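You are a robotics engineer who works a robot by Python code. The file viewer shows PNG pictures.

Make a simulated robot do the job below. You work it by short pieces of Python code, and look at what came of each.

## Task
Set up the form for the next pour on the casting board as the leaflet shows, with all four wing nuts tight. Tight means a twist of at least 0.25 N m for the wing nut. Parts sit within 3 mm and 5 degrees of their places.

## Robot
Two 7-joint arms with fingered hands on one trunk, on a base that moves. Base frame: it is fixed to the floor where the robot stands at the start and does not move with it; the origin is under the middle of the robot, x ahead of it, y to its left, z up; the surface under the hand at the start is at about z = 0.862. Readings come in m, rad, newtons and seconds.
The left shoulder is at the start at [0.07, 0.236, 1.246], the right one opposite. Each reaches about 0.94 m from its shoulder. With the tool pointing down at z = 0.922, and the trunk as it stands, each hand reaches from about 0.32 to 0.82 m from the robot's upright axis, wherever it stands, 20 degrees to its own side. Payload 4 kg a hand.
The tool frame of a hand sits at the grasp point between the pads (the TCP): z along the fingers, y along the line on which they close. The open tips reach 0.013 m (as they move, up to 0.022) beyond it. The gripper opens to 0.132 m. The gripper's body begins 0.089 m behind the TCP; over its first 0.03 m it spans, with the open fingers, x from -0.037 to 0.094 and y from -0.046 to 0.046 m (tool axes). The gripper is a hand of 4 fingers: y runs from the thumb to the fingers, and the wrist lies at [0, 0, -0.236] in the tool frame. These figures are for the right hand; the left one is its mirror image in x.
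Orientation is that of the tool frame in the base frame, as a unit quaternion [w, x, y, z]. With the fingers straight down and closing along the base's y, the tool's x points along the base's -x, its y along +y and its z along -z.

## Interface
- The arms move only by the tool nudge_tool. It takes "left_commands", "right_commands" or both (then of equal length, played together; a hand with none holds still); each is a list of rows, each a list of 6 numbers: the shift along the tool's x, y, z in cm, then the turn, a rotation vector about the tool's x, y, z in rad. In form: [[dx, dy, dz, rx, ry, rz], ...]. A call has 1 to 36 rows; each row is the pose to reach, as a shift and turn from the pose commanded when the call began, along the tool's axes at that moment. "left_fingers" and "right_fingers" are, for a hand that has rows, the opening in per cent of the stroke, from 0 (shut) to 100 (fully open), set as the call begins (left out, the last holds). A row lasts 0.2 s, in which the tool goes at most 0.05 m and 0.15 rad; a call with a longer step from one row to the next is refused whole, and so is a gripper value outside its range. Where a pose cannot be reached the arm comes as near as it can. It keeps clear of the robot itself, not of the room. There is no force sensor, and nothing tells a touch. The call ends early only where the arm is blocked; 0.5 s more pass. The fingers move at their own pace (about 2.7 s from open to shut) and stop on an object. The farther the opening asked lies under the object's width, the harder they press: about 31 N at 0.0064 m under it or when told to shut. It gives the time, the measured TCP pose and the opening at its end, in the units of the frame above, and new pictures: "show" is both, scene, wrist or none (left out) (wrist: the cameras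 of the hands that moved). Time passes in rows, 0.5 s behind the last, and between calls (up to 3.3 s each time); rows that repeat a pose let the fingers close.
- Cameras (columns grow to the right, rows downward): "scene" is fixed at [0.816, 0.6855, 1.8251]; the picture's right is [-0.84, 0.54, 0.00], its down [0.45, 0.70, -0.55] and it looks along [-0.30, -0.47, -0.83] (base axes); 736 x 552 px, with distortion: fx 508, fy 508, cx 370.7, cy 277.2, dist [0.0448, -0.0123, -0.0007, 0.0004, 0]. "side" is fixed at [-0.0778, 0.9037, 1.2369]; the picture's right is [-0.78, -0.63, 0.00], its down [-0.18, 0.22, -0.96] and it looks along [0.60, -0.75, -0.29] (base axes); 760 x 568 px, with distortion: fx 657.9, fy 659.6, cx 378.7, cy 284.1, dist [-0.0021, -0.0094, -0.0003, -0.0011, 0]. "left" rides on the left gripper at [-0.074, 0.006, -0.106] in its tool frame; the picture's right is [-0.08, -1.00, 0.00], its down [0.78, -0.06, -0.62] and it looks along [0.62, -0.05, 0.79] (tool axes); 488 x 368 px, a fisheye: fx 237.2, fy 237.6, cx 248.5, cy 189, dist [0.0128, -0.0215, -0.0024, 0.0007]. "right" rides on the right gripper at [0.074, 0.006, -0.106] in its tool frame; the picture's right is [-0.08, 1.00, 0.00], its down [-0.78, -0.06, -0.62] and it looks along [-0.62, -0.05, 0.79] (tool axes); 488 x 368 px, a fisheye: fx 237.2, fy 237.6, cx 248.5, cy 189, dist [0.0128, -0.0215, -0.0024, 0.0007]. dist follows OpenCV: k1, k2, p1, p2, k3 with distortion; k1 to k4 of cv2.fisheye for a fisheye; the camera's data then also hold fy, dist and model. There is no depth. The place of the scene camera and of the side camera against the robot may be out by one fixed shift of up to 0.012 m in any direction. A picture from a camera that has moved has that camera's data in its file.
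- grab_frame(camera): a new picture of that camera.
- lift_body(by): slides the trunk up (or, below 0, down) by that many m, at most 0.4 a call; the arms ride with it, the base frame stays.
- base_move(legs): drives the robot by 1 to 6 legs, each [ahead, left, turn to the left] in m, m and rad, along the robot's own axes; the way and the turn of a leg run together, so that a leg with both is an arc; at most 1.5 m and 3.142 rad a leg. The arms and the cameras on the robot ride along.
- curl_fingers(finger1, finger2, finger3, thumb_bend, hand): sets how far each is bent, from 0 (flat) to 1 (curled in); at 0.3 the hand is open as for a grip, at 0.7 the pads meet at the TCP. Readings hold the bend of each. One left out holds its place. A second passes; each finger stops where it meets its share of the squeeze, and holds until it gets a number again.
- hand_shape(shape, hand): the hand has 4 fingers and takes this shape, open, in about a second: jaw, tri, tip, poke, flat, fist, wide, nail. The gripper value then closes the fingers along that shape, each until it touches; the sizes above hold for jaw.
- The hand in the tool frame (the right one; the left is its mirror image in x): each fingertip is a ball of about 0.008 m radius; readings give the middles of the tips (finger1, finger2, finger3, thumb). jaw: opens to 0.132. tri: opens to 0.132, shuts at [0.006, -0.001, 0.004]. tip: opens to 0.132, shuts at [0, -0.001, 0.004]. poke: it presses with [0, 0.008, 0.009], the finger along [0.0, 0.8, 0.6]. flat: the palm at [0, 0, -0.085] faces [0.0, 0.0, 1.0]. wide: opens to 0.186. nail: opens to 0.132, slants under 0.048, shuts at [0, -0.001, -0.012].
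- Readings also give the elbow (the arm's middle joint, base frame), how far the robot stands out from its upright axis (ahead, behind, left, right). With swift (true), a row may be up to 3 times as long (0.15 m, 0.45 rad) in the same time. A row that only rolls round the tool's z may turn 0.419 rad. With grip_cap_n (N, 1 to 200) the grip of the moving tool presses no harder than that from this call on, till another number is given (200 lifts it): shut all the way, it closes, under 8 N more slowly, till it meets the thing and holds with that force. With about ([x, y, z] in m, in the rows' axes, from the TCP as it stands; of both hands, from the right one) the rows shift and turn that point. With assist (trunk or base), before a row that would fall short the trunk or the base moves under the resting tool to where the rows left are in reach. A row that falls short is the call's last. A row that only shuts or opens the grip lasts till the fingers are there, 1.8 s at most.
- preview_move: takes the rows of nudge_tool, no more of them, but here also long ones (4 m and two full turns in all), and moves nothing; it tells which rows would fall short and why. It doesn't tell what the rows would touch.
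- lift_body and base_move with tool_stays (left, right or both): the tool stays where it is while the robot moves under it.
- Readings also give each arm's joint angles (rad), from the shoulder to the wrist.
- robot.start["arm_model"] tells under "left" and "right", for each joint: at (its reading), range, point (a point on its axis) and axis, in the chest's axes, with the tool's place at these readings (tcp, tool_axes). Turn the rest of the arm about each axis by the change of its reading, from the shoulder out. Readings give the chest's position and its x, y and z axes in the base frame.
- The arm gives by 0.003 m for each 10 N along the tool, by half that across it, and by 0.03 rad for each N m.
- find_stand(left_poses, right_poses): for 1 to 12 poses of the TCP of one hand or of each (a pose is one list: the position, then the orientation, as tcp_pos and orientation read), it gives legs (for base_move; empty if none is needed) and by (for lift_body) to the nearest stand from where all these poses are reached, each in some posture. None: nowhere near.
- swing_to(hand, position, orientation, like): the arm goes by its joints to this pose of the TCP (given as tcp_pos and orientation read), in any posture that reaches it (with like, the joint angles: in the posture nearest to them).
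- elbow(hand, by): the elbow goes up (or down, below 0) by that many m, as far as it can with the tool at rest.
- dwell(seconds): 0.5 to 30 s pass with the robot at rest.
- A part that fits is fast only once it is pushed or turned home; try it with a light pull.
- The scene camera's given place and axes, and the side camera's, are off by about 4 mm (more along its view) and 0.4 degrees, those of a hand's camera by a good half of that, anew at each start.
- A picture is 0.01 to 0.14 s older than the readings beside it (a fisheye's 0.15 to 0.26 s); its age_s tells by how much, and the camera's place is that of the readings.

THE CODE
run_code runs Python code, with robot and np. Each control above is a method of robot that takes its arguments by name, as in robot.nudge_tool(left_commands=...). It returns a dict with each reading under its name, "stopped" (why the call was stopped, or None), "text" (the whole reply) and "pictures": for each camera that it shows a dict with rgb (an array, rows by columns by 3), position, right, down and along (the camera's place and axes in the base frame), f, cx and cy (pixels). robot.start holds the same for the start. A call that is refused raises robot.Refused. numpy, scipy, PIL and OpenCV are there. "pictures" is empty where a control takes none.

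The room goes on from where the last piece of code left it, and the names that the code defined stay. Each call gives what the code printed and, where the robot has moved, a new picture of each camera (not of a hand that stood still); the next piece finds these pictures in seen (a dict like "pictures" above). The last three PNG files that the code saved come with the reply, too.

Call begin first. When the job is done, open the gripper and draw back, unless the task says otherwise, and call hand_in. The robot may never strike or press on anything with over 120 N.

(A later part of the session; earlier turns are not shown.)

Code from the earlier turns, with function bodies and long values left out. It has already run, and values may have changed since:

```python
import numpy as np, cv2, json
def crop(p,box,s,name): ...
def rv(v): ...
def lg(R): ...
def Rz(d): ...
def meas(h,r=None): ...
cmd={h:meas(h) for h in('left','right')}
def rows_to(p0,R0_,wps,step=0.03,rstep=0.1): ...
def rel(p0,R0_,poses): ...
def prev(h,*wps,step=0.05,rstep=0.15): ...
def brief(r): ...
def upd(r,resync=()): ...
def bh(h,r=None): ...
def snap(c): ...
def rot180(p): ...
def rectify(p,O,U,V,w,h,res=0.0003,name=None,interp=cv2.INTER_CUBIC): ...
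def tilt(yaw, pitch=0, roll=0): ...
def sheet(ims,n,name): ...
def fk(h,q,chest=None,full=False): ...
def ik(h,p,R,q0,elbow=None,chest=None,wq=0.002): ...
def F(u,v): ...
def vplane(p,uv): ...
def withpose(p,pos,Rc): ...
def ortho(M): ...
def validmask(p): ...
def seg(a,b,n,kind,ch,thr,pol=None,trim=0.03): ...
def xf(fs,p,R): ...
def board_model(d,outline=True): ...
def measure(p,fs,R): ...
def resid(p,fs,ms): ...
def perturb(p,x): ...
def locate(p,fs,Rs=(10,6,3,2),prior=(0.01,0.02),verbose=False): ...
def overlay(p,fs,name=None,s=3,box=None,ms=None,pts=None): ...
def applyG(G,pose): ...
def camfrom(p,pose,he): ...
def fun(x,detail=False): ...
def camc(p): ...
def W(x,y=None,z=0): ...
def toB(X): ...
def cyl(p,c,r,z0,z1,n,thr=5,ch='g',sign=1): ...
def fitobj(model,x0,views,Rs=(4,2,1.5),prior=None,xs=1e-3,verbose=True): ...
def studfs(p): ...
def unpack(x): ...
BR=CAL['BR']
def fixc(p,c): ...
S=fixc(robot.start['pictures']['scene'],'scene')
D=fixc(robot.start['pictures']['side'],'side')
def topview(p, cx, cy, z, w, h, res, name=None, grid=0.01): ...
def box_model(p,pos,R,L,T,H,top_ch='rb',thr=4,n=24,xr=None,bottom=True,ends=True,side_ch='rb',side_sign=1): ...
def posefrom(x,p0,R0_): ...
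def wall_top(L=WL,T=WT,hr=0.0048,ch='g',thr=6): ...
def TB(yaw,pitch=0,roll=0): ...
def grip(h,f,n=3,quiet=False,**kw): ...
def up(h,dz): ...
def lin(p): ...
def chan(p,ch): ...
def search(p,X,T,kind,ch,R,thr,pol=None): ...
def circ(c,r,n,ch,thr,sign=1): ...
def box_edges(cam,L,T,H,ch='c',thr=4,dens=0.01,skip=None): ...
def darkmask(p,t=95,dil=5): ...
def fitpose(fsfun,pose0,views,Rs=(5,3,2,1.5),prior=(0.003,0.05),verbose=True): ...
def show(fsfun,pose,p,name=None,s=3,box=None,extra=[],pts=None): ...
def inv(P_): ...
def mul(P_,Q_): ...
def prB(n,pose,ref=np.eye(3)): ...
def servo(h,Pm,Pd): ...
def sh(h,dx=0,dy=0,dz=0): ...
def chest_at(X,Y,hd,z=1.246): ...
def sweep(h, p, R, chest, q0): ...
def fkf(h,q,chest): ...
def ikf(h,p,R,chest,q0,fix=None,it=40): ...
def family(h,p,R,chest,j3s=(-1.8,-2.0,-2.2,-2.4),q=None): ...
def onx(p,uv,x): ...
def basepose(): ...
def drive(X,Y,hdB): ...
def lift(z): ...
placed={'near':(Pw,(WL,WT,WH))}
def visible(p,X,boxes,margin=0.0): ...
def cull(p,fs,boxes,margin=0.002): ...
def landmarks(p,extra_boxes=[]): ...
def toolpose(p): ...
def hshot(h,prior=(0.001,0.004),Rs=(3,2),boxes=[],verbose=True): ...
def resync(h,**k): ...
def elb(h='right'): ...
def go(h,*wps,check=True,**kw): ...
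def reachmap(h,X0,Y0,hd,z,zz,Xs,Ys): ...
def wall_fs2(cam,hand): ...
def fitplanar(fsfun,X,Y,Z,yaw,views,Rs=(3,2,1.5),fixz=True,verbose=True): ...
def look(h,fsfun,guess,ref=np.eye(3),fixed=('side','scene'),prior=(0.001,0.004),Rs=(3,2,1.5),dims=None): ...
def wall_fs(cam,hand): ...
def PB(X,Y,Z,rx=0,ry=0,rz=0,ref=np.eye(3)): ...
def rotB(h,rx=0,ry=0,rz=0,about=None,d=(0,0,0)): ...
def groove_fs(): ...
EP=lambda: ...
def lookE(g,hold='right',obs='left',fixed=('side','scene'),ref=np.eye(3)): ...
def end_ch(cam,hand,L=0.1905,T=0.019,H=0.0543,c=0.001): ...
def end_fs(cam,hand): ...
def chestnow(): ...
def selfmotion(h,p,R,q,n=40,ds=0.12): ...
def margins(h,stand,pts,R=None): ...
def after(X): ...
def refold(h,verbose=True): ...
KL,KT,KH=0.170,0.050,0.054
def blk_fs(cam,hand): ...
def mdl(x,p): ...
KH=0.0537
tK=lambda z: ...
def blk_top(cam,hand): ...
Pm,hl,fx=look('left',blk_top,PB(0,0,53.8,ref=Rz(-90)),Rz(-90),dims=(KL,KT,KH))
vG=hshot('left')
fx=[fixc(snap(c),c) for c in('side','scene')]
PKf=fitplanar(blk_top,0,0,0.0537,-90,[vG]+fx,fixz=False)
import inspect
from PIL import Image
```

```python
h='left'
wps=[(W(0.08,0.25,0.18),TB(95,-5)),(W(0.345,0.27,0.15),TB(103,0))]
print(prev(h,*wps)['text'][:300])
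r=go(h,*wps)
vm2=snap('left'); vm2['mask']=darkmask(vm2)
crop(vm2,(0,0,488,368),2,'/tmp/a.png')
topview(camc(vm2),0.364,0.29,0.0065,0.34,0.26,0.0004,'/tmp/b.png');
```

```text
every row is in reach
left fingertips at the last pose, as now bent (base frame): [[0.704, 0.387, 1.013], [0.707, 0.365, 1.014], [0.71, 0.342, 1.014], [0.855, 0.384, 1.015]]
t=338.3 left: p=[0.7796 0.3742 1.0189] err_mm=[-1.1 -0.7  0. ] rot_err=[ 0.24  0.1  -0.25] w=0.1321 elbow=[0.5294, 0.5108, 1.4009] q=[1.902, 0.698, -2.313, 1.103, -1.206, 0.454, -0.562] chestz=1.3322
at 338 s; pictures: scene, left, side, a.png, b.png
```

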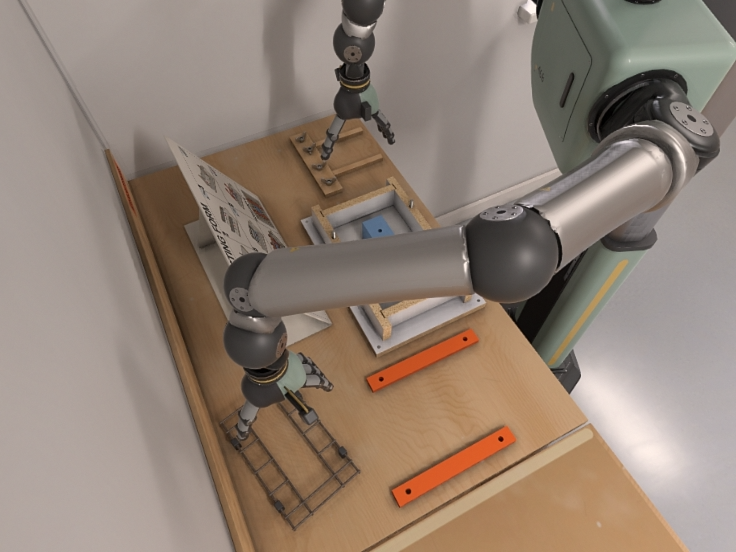

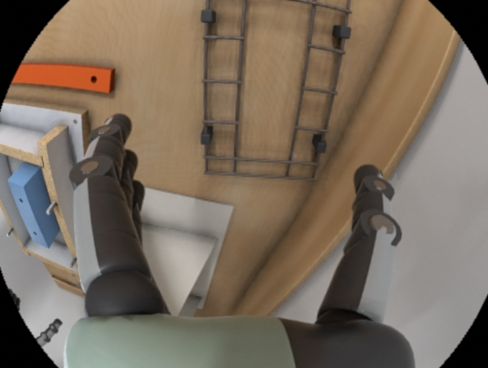

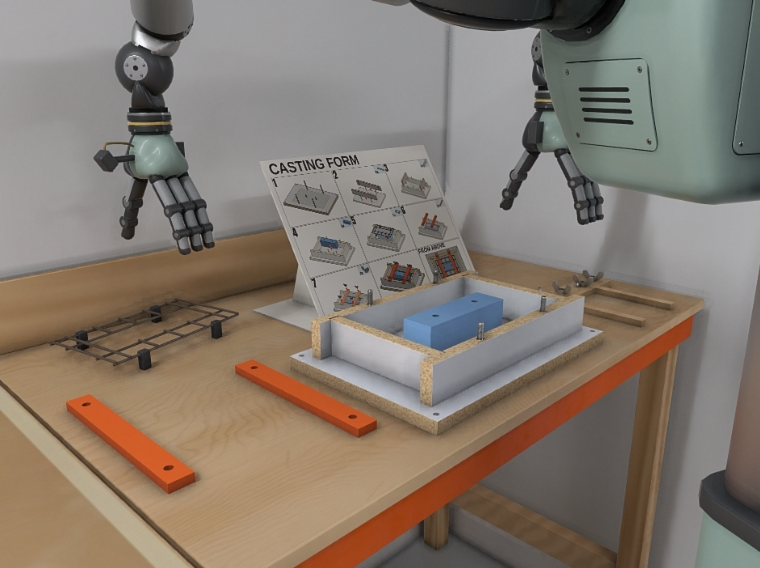

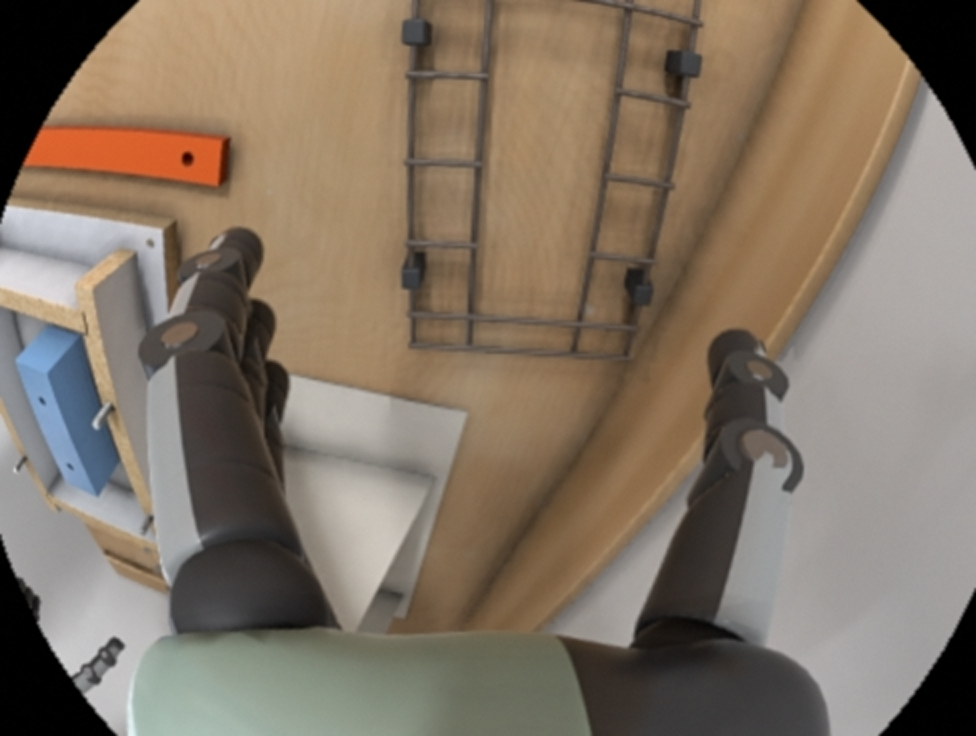

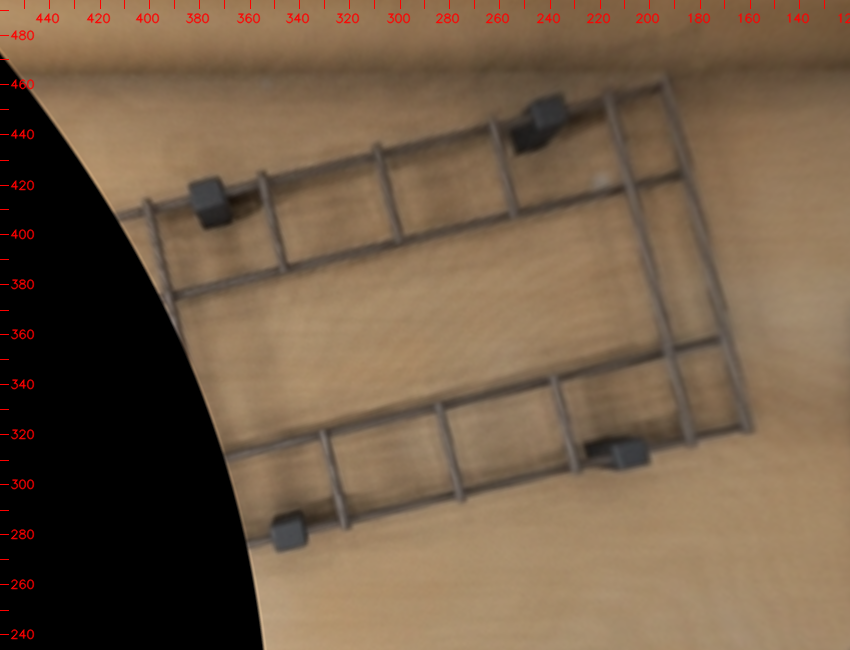

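```python
r=go(h,(W(0.35,0.335,0.10),TB(103,0)))
vm3=snap('left'); vm3['mask']=darkmask(vm3)
MD=dict(a1=0.034,a2=0.070,c1=0.047,c2=0.094,c3=0.117,dz=0.003)
def mesh_fs(cam=None,hand=False,d=None,thr=2.0):
    d=d or MD; fs=[]
    xs=[-d['c3'],-d['c2'],-d['c1'],0,d['c1'],d['c2'],d['c3']]
    for y in(-d['a2'],-d['a1'],d['a1'],d['a2']):
        for i in range(6):
            a,b=xs[i],xs[i+1]
            if i in(0,5): fs.append(seg([a,y,0],[b,y,0],2,'ridge','g',thr,trim=0.4))
            elif i in(1,4) and abs(y)>0.05: continue
            else: fs.append(seg([a,y,0],[b,y,0],5,'ridge','g',thr,trim=0.2))
    for i,x in enumerate(xs):
        for s in(-1,1): fs.append(seg([x,s*d['a1'],d['dz']],[x,s*d['a2'],d['dz']],4,'ridge','g',thr,trim=0.25))
        if i in(0,1,5,6): fs.append(seg([x,-d['a1'],d['dz']],[x,d['a1'],d['dz']],8,'ridge','g',thr,trim=0.12))
    return fs
def mdl(x,p):
    d=dict(a1=x[4],a2=x[5],c1=x[6],c2=x[7],c3=x[8],dz=x[9])
    return xf(mesh_fs(d=d),W(x[0],x[1],x[3]),BR@rv([0,0,x[2]]))
views=[camc(vm2),camc(vm3),fixc(snap('side'),'side'),S if False else fixc(snap('scene'),'scene')]
x=fitobj(mdl,[0.364,0.290,np.radians(103.3),0.005,0.034,0.07,0.047,0.094,0.117,0.003],views[:2],Rs=(3,2,1.5))
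print(np.round(x*1000,2),np.degrees(x[2]))
x2=fitobj(mdl,x,views[:2]+[S,D],Rs=(2,1.5))
print(np.round(x2*1000,2),np.degrees(x2[2]))
overlay(views[1],mdl(x,None),'/tmp/a.png',2,ms=measure(views[1],mdl(x,None),1.5))
print(S['position'],D['position'])
overlay(views[2],mdl(x,None),'/tmp/b.png',5,box=(40,285,250,385));
```

```text
t=339.4 left: p=[0.7914 0.439  0.9678] err_mm=[-0.6 -0.1 -1.1] rot_err=[ 0.07  0.25 -0.25] w=0.1321 elbow=[0.5268, 0.5413, 1.3676] q=[1.768, 0.798, -2.234, 1.009, -1.189, 0.387, -0.717] chestz=1.333
Traceback (most recent call last):
  File "code88", line 22, in <module>
    x=fitobj(mdl,[0.364,0.290,np.radians(103.3),0.005,0.034,0.07,0.047,0.094,0.117,0.003],views[:2],Rs=(3,2,1.5))
  File "code21", line 28, in fitobj
    s=least_squares(f,x,loss='cauchy',f_scale=max(0.3,R/6),x_scale=xs); x=s.x
  File "code21", line 25, in f
    r=[resid(p,model(x,p),ms) for p,ms in zip(views,mss)]
       ~~~~~^^^^^^^^^^^^^^^^^
  File "code19", line 58, in resid
    return ((proj(p,X[ok])-m[ok])*n[ok]).sum(1)
                    ~^^^^
IndexError: boolean index did not match indexed array along axis 0; size of axis is 144 but size of corresponding boolean axis is 164
at 339 s; pictures: scene, left, side
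```

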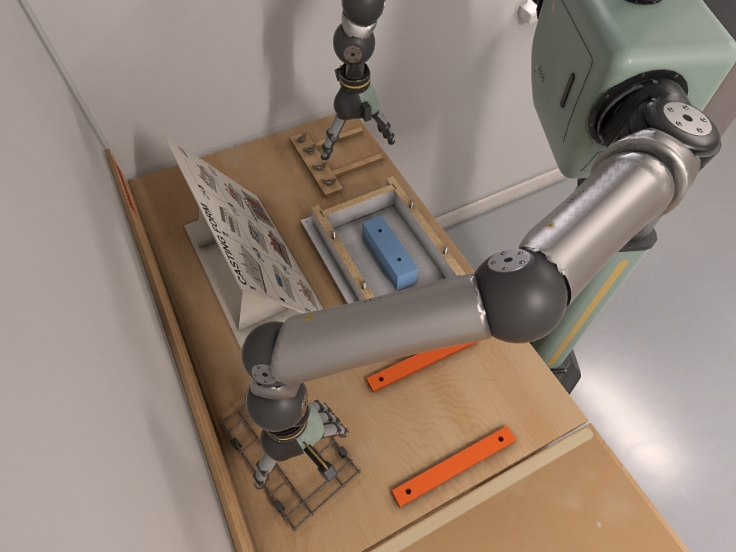

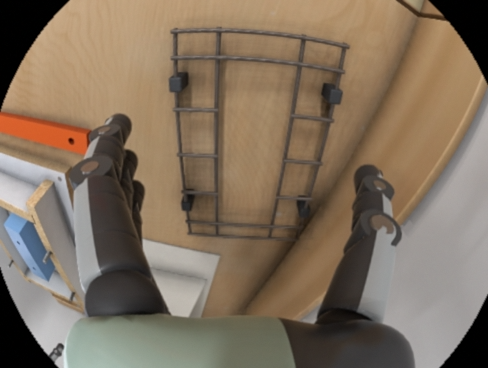

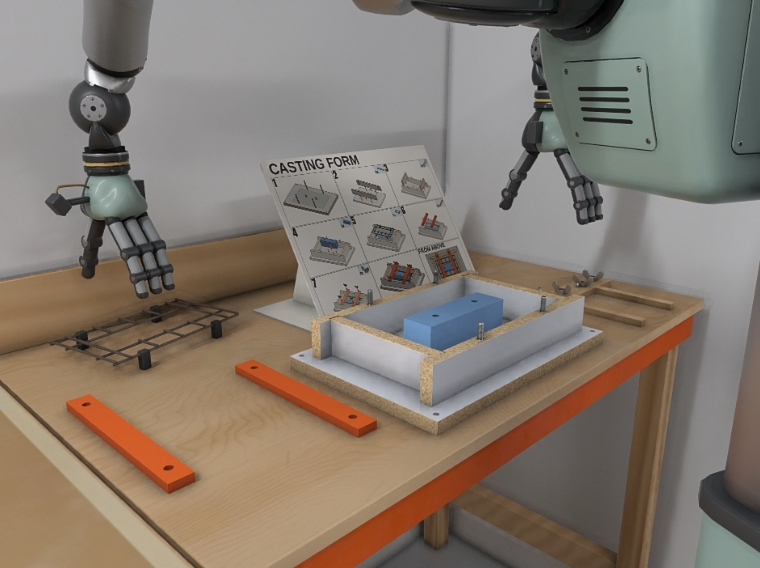

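```python
def mesh_fs(cam=None,hand=False,d=None,thr=2.0):
    d=d or MD; fs=[]
    xs=[-d['c3'],-d['c2'],-d['c1'],0,d['c1'],d['c2'],d['c3']]
    for j,y in enumerate((-d['a2'],-d['a1'],d['a1'],d['a2'])):
        for i in range(6):
            a,b=xs[i],xs[i+1]
            if i in(0,5): fs.append(seg([a,y,0],[b,y,0],2,'ridge','g',thr,trim=0.4))
            elif i in(1,4) and j in(0,3): continue
            else: fs.append(seg([a,y,0],[b,y,0],5,'ridge','g',thr,trim=0.2))
    for i,x in enumerate(xs):
        for s in(-1,1): fs.append(seg([x,s*d['a1'],d['dz']],[x,s*d['a2'],d['dz']],4,'ridge','g',thr,trim=0.25))
        if i in(0,1,5,6): fs.append(seg([x,-d['a1'],d['dz']],[x,d['a1'],d['dz']],8,'ridge','g',thr,trim=0.12))
    return fs
for v in (vm2,vm3): v.pop('_vm',None); v['mask']=None
views=[camc(vm2),camc(vm3)]
x0=[0.364,0.290,np.radians(103.3),0.005,0.034,0.07,0.047,0.094,0.117,0.003]
pri=[0.005,0.005,0.05,0.004,0.002,0.002,0.002,0.002,0.002,0.0005]
x=fitobj(mdl,x0,views,Rs=(3,2,1.5),prior=pri)
print(np.round(x*1000,2),np.degrees(x[2]))
print(S['position'],D['position'])
x2=fitobj(mdl,x,views[:2]+[S,D],Rs=(2,1.5),prior=pri)
print(np.round(x2*1000,2),np.degrees(x2[2]))
overlay(views[1],mdl(x,None),'/tmp/a.png',4,box=(150,15,370,255),ms=measure(views[1],mdl(x,None),1.5))
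overlay(fixc(snap('side'),'side'),mdl(x,None),'/tmp/b.png',5,box=(40,285,250,385));
```

```text
fit [(125, 0.26), (107, 0.41)]
[ 365.23  291.44 1801.52    5.31   33.8    69.95   47.02   94.02  117.04    3.04] 103.21968806643972
[0.8169 0.6917 1.8237] [-0.0728  0.912   1.2322]
fit [(125, 0.36), (98, 0.46), (164, 0.24), (149, 0.14)]
[ 365.09  290.68 1801.18    4.7    34.04   70.15   47.12   94.43  117.53    2.28] 103.19979129587257
at 339 s; pictures: a.png, b.png
```

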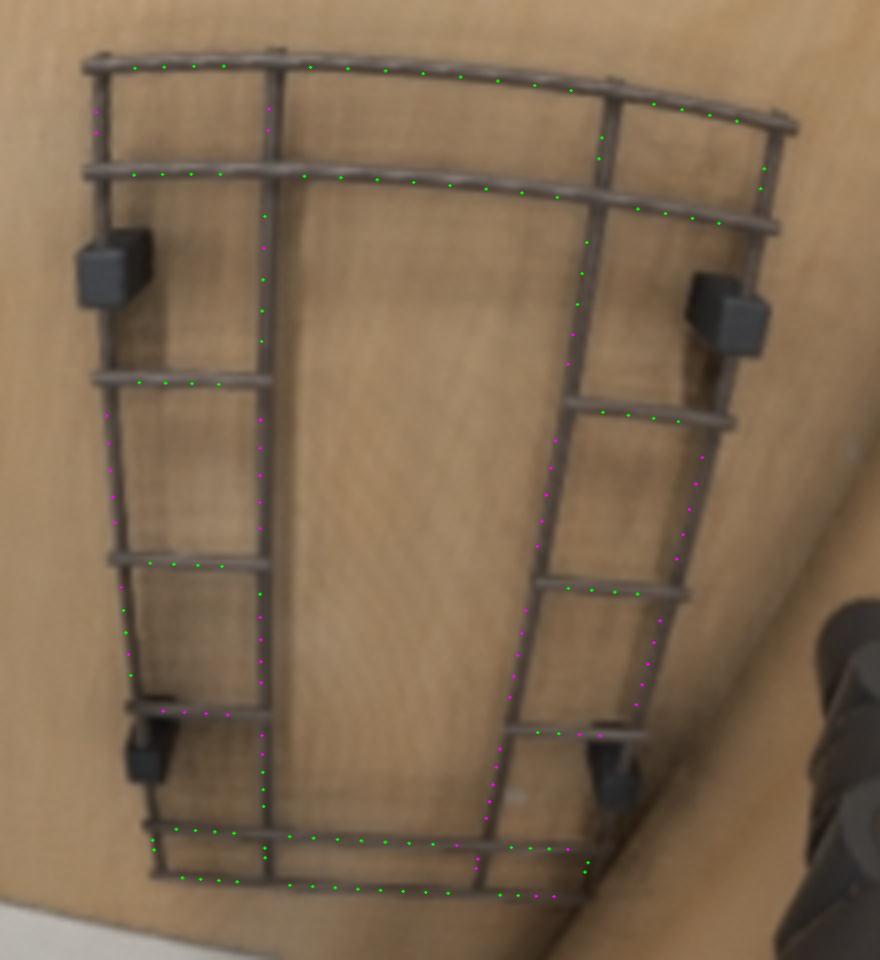

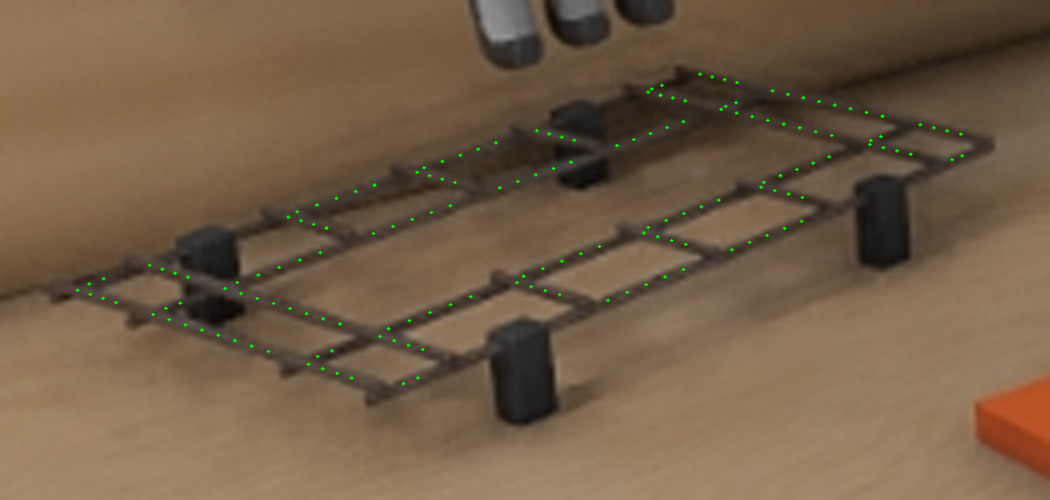

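```python
_mesh0=mesh_fs
WR=0.0016
def mesh_fs(cam,hand,d=None):
    fs=_mesh0(d=d)
    if not hand: return fs
    out=[]
    for f in fs:
        v=f['X']-cam; n=np.cross(f['T'],v); n/=np.linalg.norm(n,axis=1,keepdims=True)
        for s in(-1,1): out.append(dict(X=f['X']+s*WR*n,T=f['T'],kind='step',ch='lr' if False else 'g',thr=3,pol=s*n))
    return out
PM0=(W(0.365,0.291,0.005),BR@Rz(103.2))
def mdl(x,p):
    d=dict(a1=x[4],a2=x[5],c1=x[6],c2=x[7],c3=x[8],dz=x[9])
    return xf(mesh_fs(PM0[1].T@(p['position']-PM0[0]),p['model']=='fisheye',d=d),W(x[0],x[1],x[3]),BR@rv([0,0,x[2]]))
x=fitobj(mdl,x,views,Rs=(3,2,1.5),prior=pri)
print(np.round(x*1000,2),np.degrees(x[2]))
x2=fitobj(mdl,x,views[:2]+[S,D],Rs=(2,1.5),prior=pri)
print(np.round(x2*1000,2),np.degrees(x2[2]))
x3=fitobj(mdl,x,[S,D],Rs=(2,1.5),prior=pri)
print(np.round(x3*1000,2),np.degrees(x3[2]))
overlay(views[1],mdl(x,views[1]),'/tmp/a.png',4,box=(150,15,370,255),ms=measure(views[1],mdl(x,views[1]),1.5));
```

```text
fit [(202, 0.42), (257, 0.44)]
[ 367.27  291.68 1806.18  -16.23   37.49   76.59   47.11   94.45  117.82   22.66] 103.48627924979868
fit [(207, 0.48), (251, 0.47), (125, 0.32), (106, 0.2)]
[ 367.17  291.11 1805.95  -14.25   37.23   75.75   47.33   94.06  117.31   21.07] 103.47318671635219
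fit [(125, 0.09), (106, 0.23)]
[ 365.98  290.25 1800.84  -12.64   36.69   73.45   47.16   94.14  117.31   19.22] 103.18049187160388
at 339 s; pictures: a.png
```

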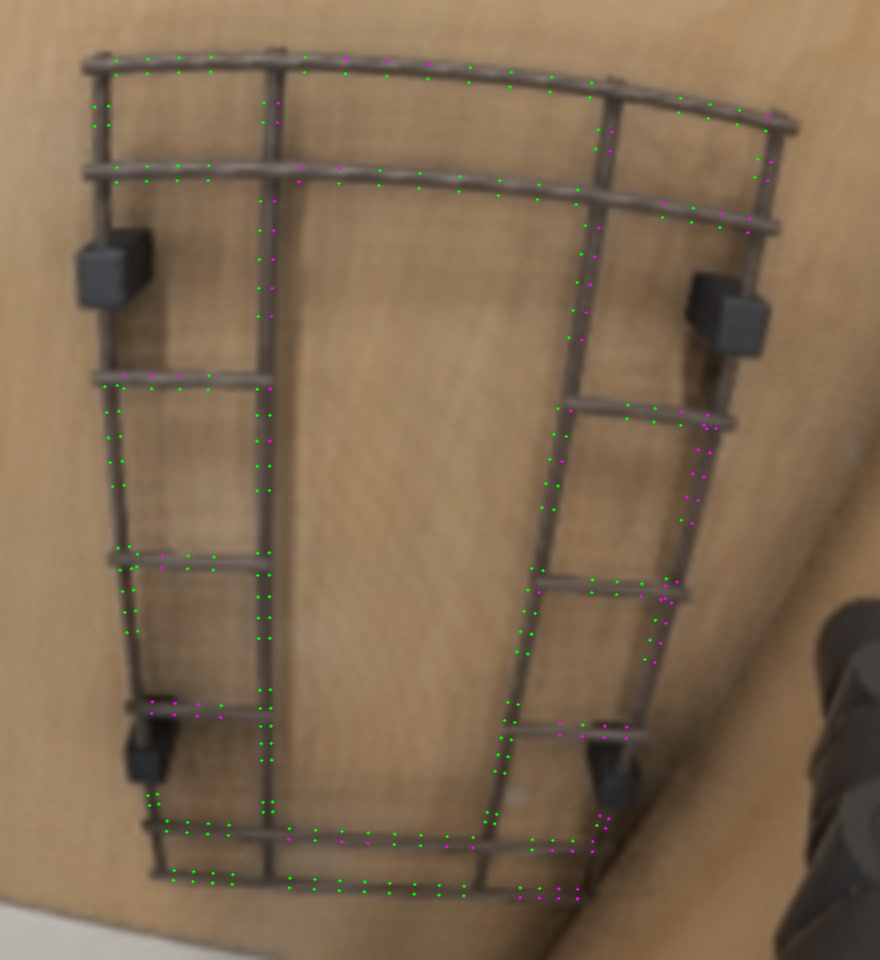

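```python
MD=dict(a1=0.034,a2=0.070,c1=0.0471,c2=0.0942,c3=0.1173,dz=0.0026)
RM=Rz(90)
for nm,vs,fz in [('vm2',views[:1],True),('vm3',views[1:],True),('vm3z',views[1:],False),('both',views,False),('fixed',[S,D],False)]:
    P_=fitplanar(mesh_fs,0.3652,0.291,0.0047,103.2,vs,fixz=fz); prB(nm,P_,RM)
P_=fitpose(mesh_fs,P_,views[1:]); prB('6dof',P_,RM)
show(mesh_fs,P_,views[1],'/tmp/a.png',4);
```

```text
fit [(224, 0.37)]
vm2 [364.59 291.32   4.7 ] rot(B) [ 0.    0.   13.63]
fit [(284, 0.45)]
vm3 [366.69 291.98   4.7 ] rot(B) [ 0.    0.   13.34]
fit [(278, 0.33)]
vm3z [366.78 292.1    5.51] rot(B) [ 0.    0.   13.28]
fit [(140, 0.48), (284, 0.4)]
both [366.6  292.06   5.42] rot(B) [ 0.    0.   13.42]
fit [(164, 0.09), (146, 0.15)]
fixed [364.88 290.35   4.59] rot(B) [ 0.    0.   13.11]
fit [(280, 0.29)]
6dof [366.77 292.16   5.53] rot(B) [ 0.44  0.28 13.32]
at 339 s; pictures: a.png
```

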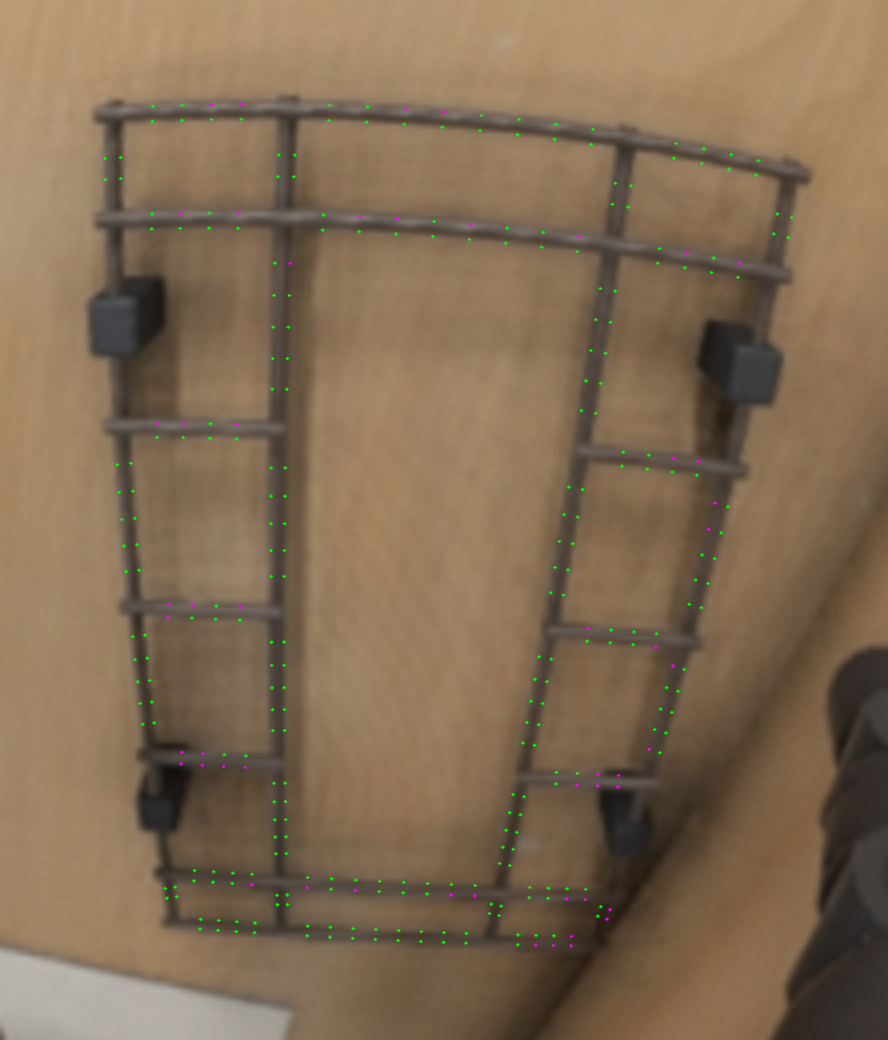

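```python
PMs=PB(366.7,292.1,5.4,0,0,13.3,RM)
def meshgrasp(Pm,dz):
    Rg=TB(90+np.degrees(lg(BR.T@Pm[1]@RM.T))[2])
    return (Pm[0]+Pm[1]@np.array([0.0116,0,0])+Rg@np.array([0,0.001,0])+[0,0,dz],Rg)
print(prev(h,meshgrasp(PMs,0.04),meshgrasp(PMs,0.0))['text'][:300])
r=go(h,meshgrasp(PMs,0.04),f=64,hold=2)
print(r['left_fingertips'])
v=snap(h); v['mask']=darkmask(v); hc=camc(v)
P_=fitplanar(mesh_fs,0.3667,0.292,0.0054,103.3,[hc],fixz=False); prB('mesh',P_,RM)
P6=fitpose(mesh_fs,P_,[hc]); prB('6dof',P6,RM)
show(mesh_fs,P_,hc,'/tmp/a.png',3);
```

```text
every row is in reach
left fingertips at the last pose, as now bent (base frame): [[0.725, 0.418, 0.869], [0.728, 0.395, 0.87], [0.731, 0.373, 0.87], [0.877, 0.415, 0.871]]
t=341.4 left: p=[0.8007 0.4064 0.9143] err_mm=[-1.2  0.2  0. ] rot_err=[0.08 0.09 0.02] w=0.082 elbow=[0.5368, 0.4979, 1.3222] q=[1.597, 0.681, -2.168, 0.829, -1.131, 0.394, -0.716] chestz=1.3336
[[-0.0226, 0.0497, 0.0043], [0.0, 0.0491, 0.0048], [0.0228, 0.0501, 0.0057], [0.0001, -0.0516, 0.0047]]
fit [(196, 0.36)]
mesh [366.1  291.94   5.6 ] rot(B) [ 0.    0.   13.26]
fit [(194, 0.27)]
6dof [366.13 291.95   5.93] rot(B) [ 0.25  0.15 13.22]
at 341 s; pictures: scene, left, side, a.png
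```

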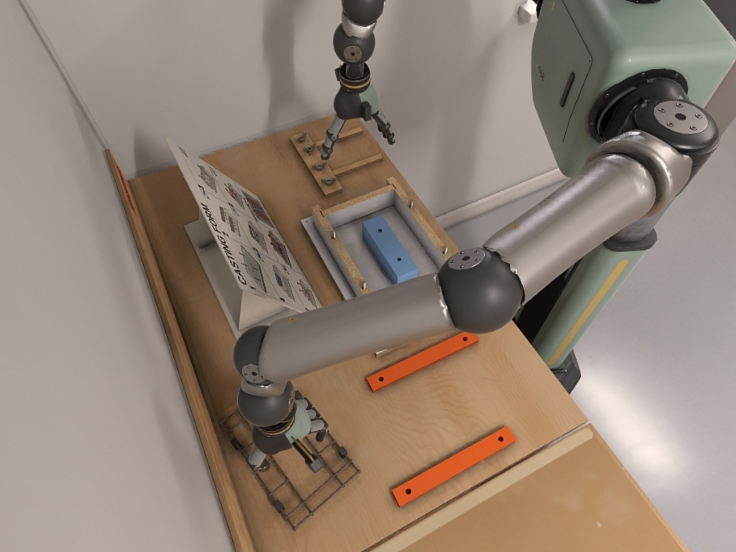

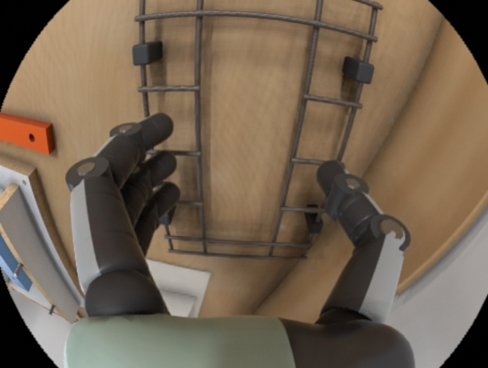

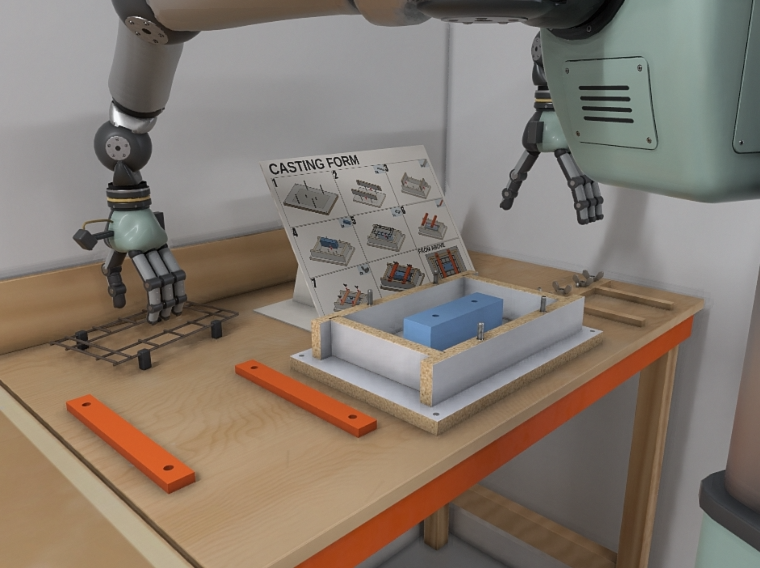

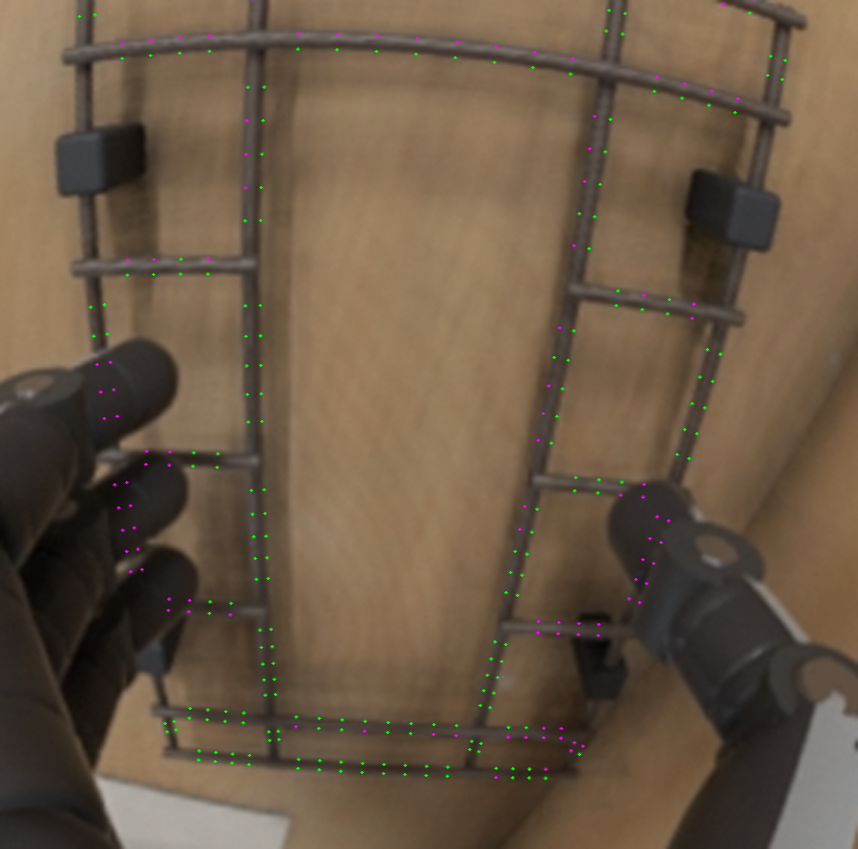

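```python
PMs=PB(366.1,291.95,5.7,0,0,13.25,RM)
r=go(h,meshgrasp(PMs,0.018),step=0.01)
r=go(h,meshgrasp(PMs,0.003),step=0.004)
v=snap(h); v['mask']=darkmask(v); hc=camc(v)
P6=fitpose(mesh_fs,PMs,[hc],Rs=(3,2,1.5)); prB('6dof',P6,RM)
ft=np.array(r['left_fingertips'])@cmd[h][1].T+cmd[h][0]
print(np.round((ft-P6[0])@P6[1]*1000,1))
show(mesh_fs,P6,hc,'/tmp/a.png',3,pts=ft)
crop(snap('side'),(40,230,260,390),4,'/tmp/b.png')
```

```text
t=342.4 left: p=[0.803  0.4053 0.8931] err_mm=[ 1.7 -0.8  0.5] rot_err=[-0.01  0.16 -0.09] w=0.082 elbow=[0.5385, 0.4896, 1.306] q=[1.546, 0.653, -2.169, 0.773, -1.096, 0.41, -0.721] chestz=1.3336
t=343.6 left: p=[0.8018 0.4056 0.8777] err_mm=[ 0.5 -0.5  0.1] rot_err=[-0.01  0.16  0.07] w=0.082 elbow=[0.5349, 0.4816, 1.2994] q=[1.51, 0.634, -2.171, 0.737, -1.072, 0.421, -0.721] chestz=1.3336
fit [(173, 0.23)]
6dof [364.97 291.71   3.78] rot(B) [ 0.13  0.11 12.85]
[[ 33.8  49.8   0.5]
 [ 11.2  49.    0. ]
 [-11.6  49.9  -0.8]
 [ 11.6 -51.9   1.3]]
at 344 s; pictures: scene, left, side, a.png, b.png
```

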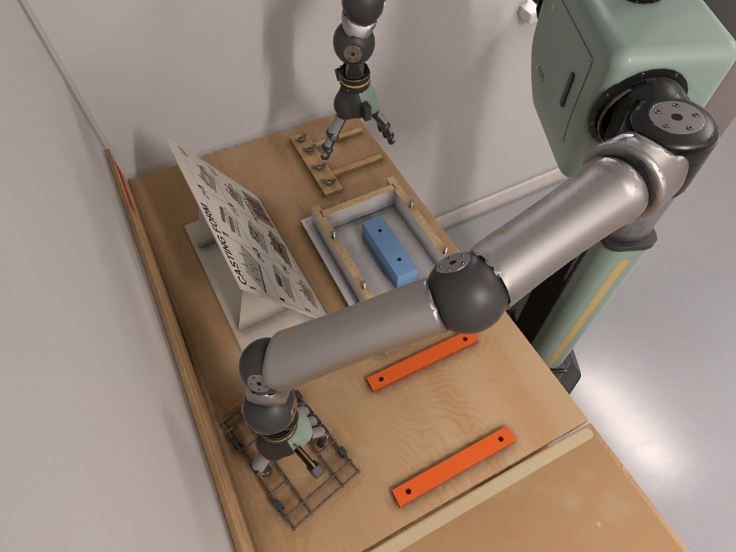

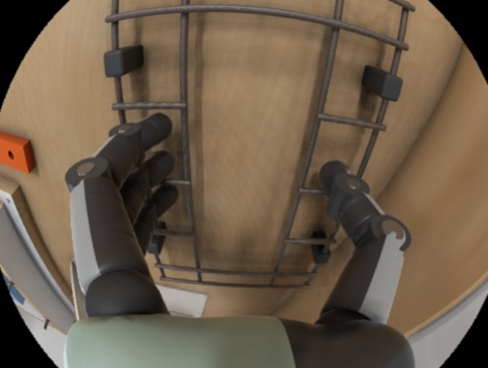

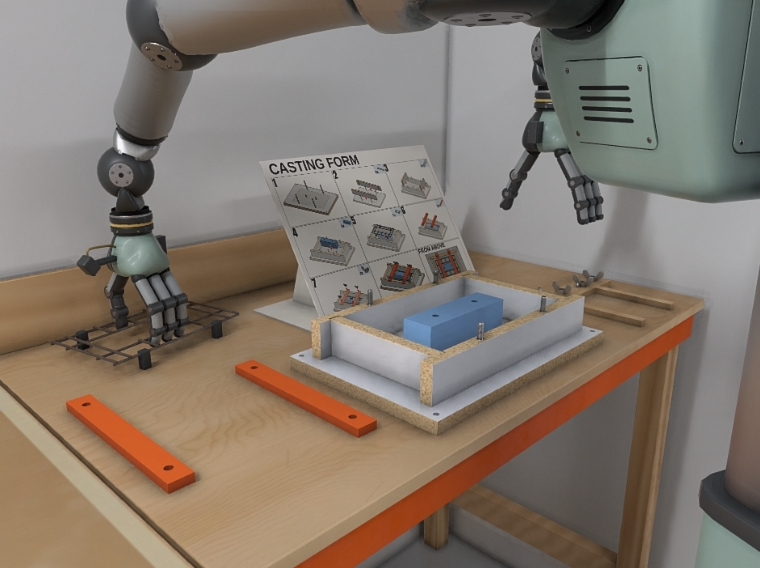

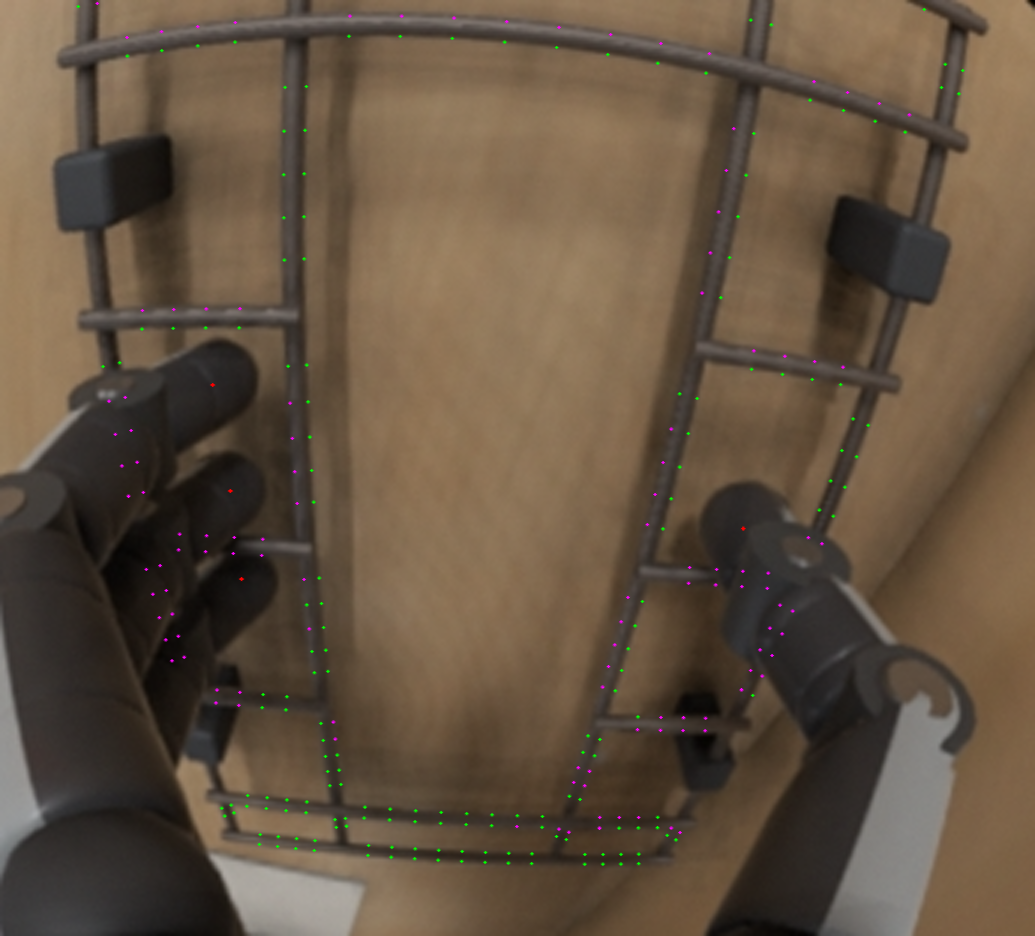

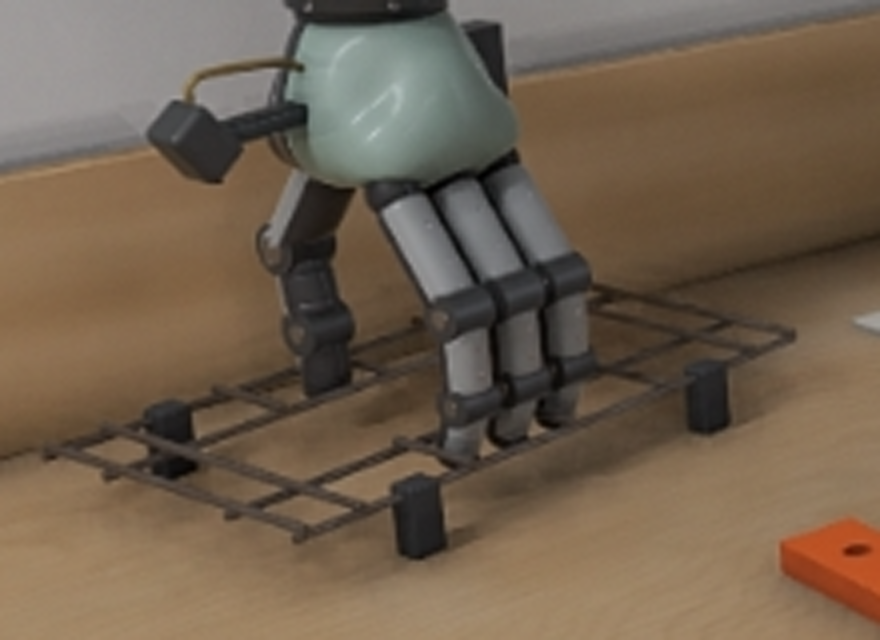

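```python
go(h,sh(h,-0.7,-0.2,-1.8))
r=grip(h,57,n=3)
r=grip(h,0,n=6,grip_cap_n=8)
r=grip(h,0,n=3,grip_cap_n=15)
r=go(h,sh(h,-2,0,12),step=0.004)
print(r['left_gripper_width'],r['left_fingertips'])
v=snap(h); v['mask']=darkmask(v); hc=camc(v)
g=(PMs[0]+BR@np.array([-0.003,0,0.011]),PMs[1])
P6=fitpose(mesh_fs,g,[hc],Rs=(5,3,2,1.5)); prB('6dof',P6,RM)
ft=np.array(r['left_fingertips'])@cmd[h][1].T+cmd[h][0]
print(np.round((ft-P6[0])@P6[1]*1000,1))
fx=[fixc(snap(c),c) for c in('side','scene')]
Pf=fitpose(mesh_fs,P6,fx,Rs=(2,1.5)); prB('fixed',Pf,RM)
show(mesh_fs,P6,hc,'/tmp/a.png',3,pts=ft)
show(mesh_fs,Pf,fx[0],'/tmp/b.png',4);
```

```text
t=344.1 left: p=[0.8003 0.4053 0.8767] err_mm=[-0.3 -0.7  0.9] rot_err=[-0.01  0.16  0.07] w=0.082 elbow=[0.5332, 0.4822, 1.2985] q=[1.508, 0.634, -2.169, 0.738, -1.07, 0.417, -0.719] chestz=1.3336
w 0.0772 [[-0.0235, 0.0459, 0.0051], [0.0002, 0.0456, 0.0049], [0.0228, 0.046, 0.005], [-0.0011, -0.0474, 0.0027]] [0.47, 0.47, 0.47, 0.47]
w 0.0665 [[-0.0229, 0.0404, 0.0046], [0.0001, 0.0404, 0.005], [0.0233, 0.0411, 0.0052], [0.0001, -0.043, 0.0025]] [0.5, 0.5, 0.5, 0.5]
w 0.052 [[-0.0229, 0.032, 0.0041], [0.0005, 0.0318, 0.0037], [0.0223, 0.0326, 0.0047], [0.0003, -0.0357, 0.0026]] [0.56, 0.56, 0.55, 0.53]
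t=349.9 left: p=[0.7996 0.4069 0.8885] err_mm=[1.  0.7 0.7] rot_err=[-0.01  0.16  0.07] w=0.0514 elbow=[0.5376, 0.4909, 1.3086] q=[1.539, 0.66, -2.159, 0.789, -1.093, 0.394, -0.714] chestz=1.3336
0.0514 [[-0.0229, 0.032, 0.0041], [0.0002, 0.0317, 0.0046], [0.0223, 0.0326, 0.0047], [-0.0002, -0.0357, 0.0023]]
fit [(71, 0.35)]
6dof [360.42 290.37  18.51] rot(B) [ 1.23  0.09 12.43]
[[ 34.6  30.3  -4.4]
 [ 11.5  29.7  -4.4]
 [-10.6  30.2  -4.1]
 [ 13.  -37.7  -2.2]]
fit [(44, 0.45), (92, 0.29)]
fixed [358.7  287.46  18.92] rot(B) [ 1.08  0.65 13.15]
at 350 s; pictures: scene, left, side, a.png, b.png
```

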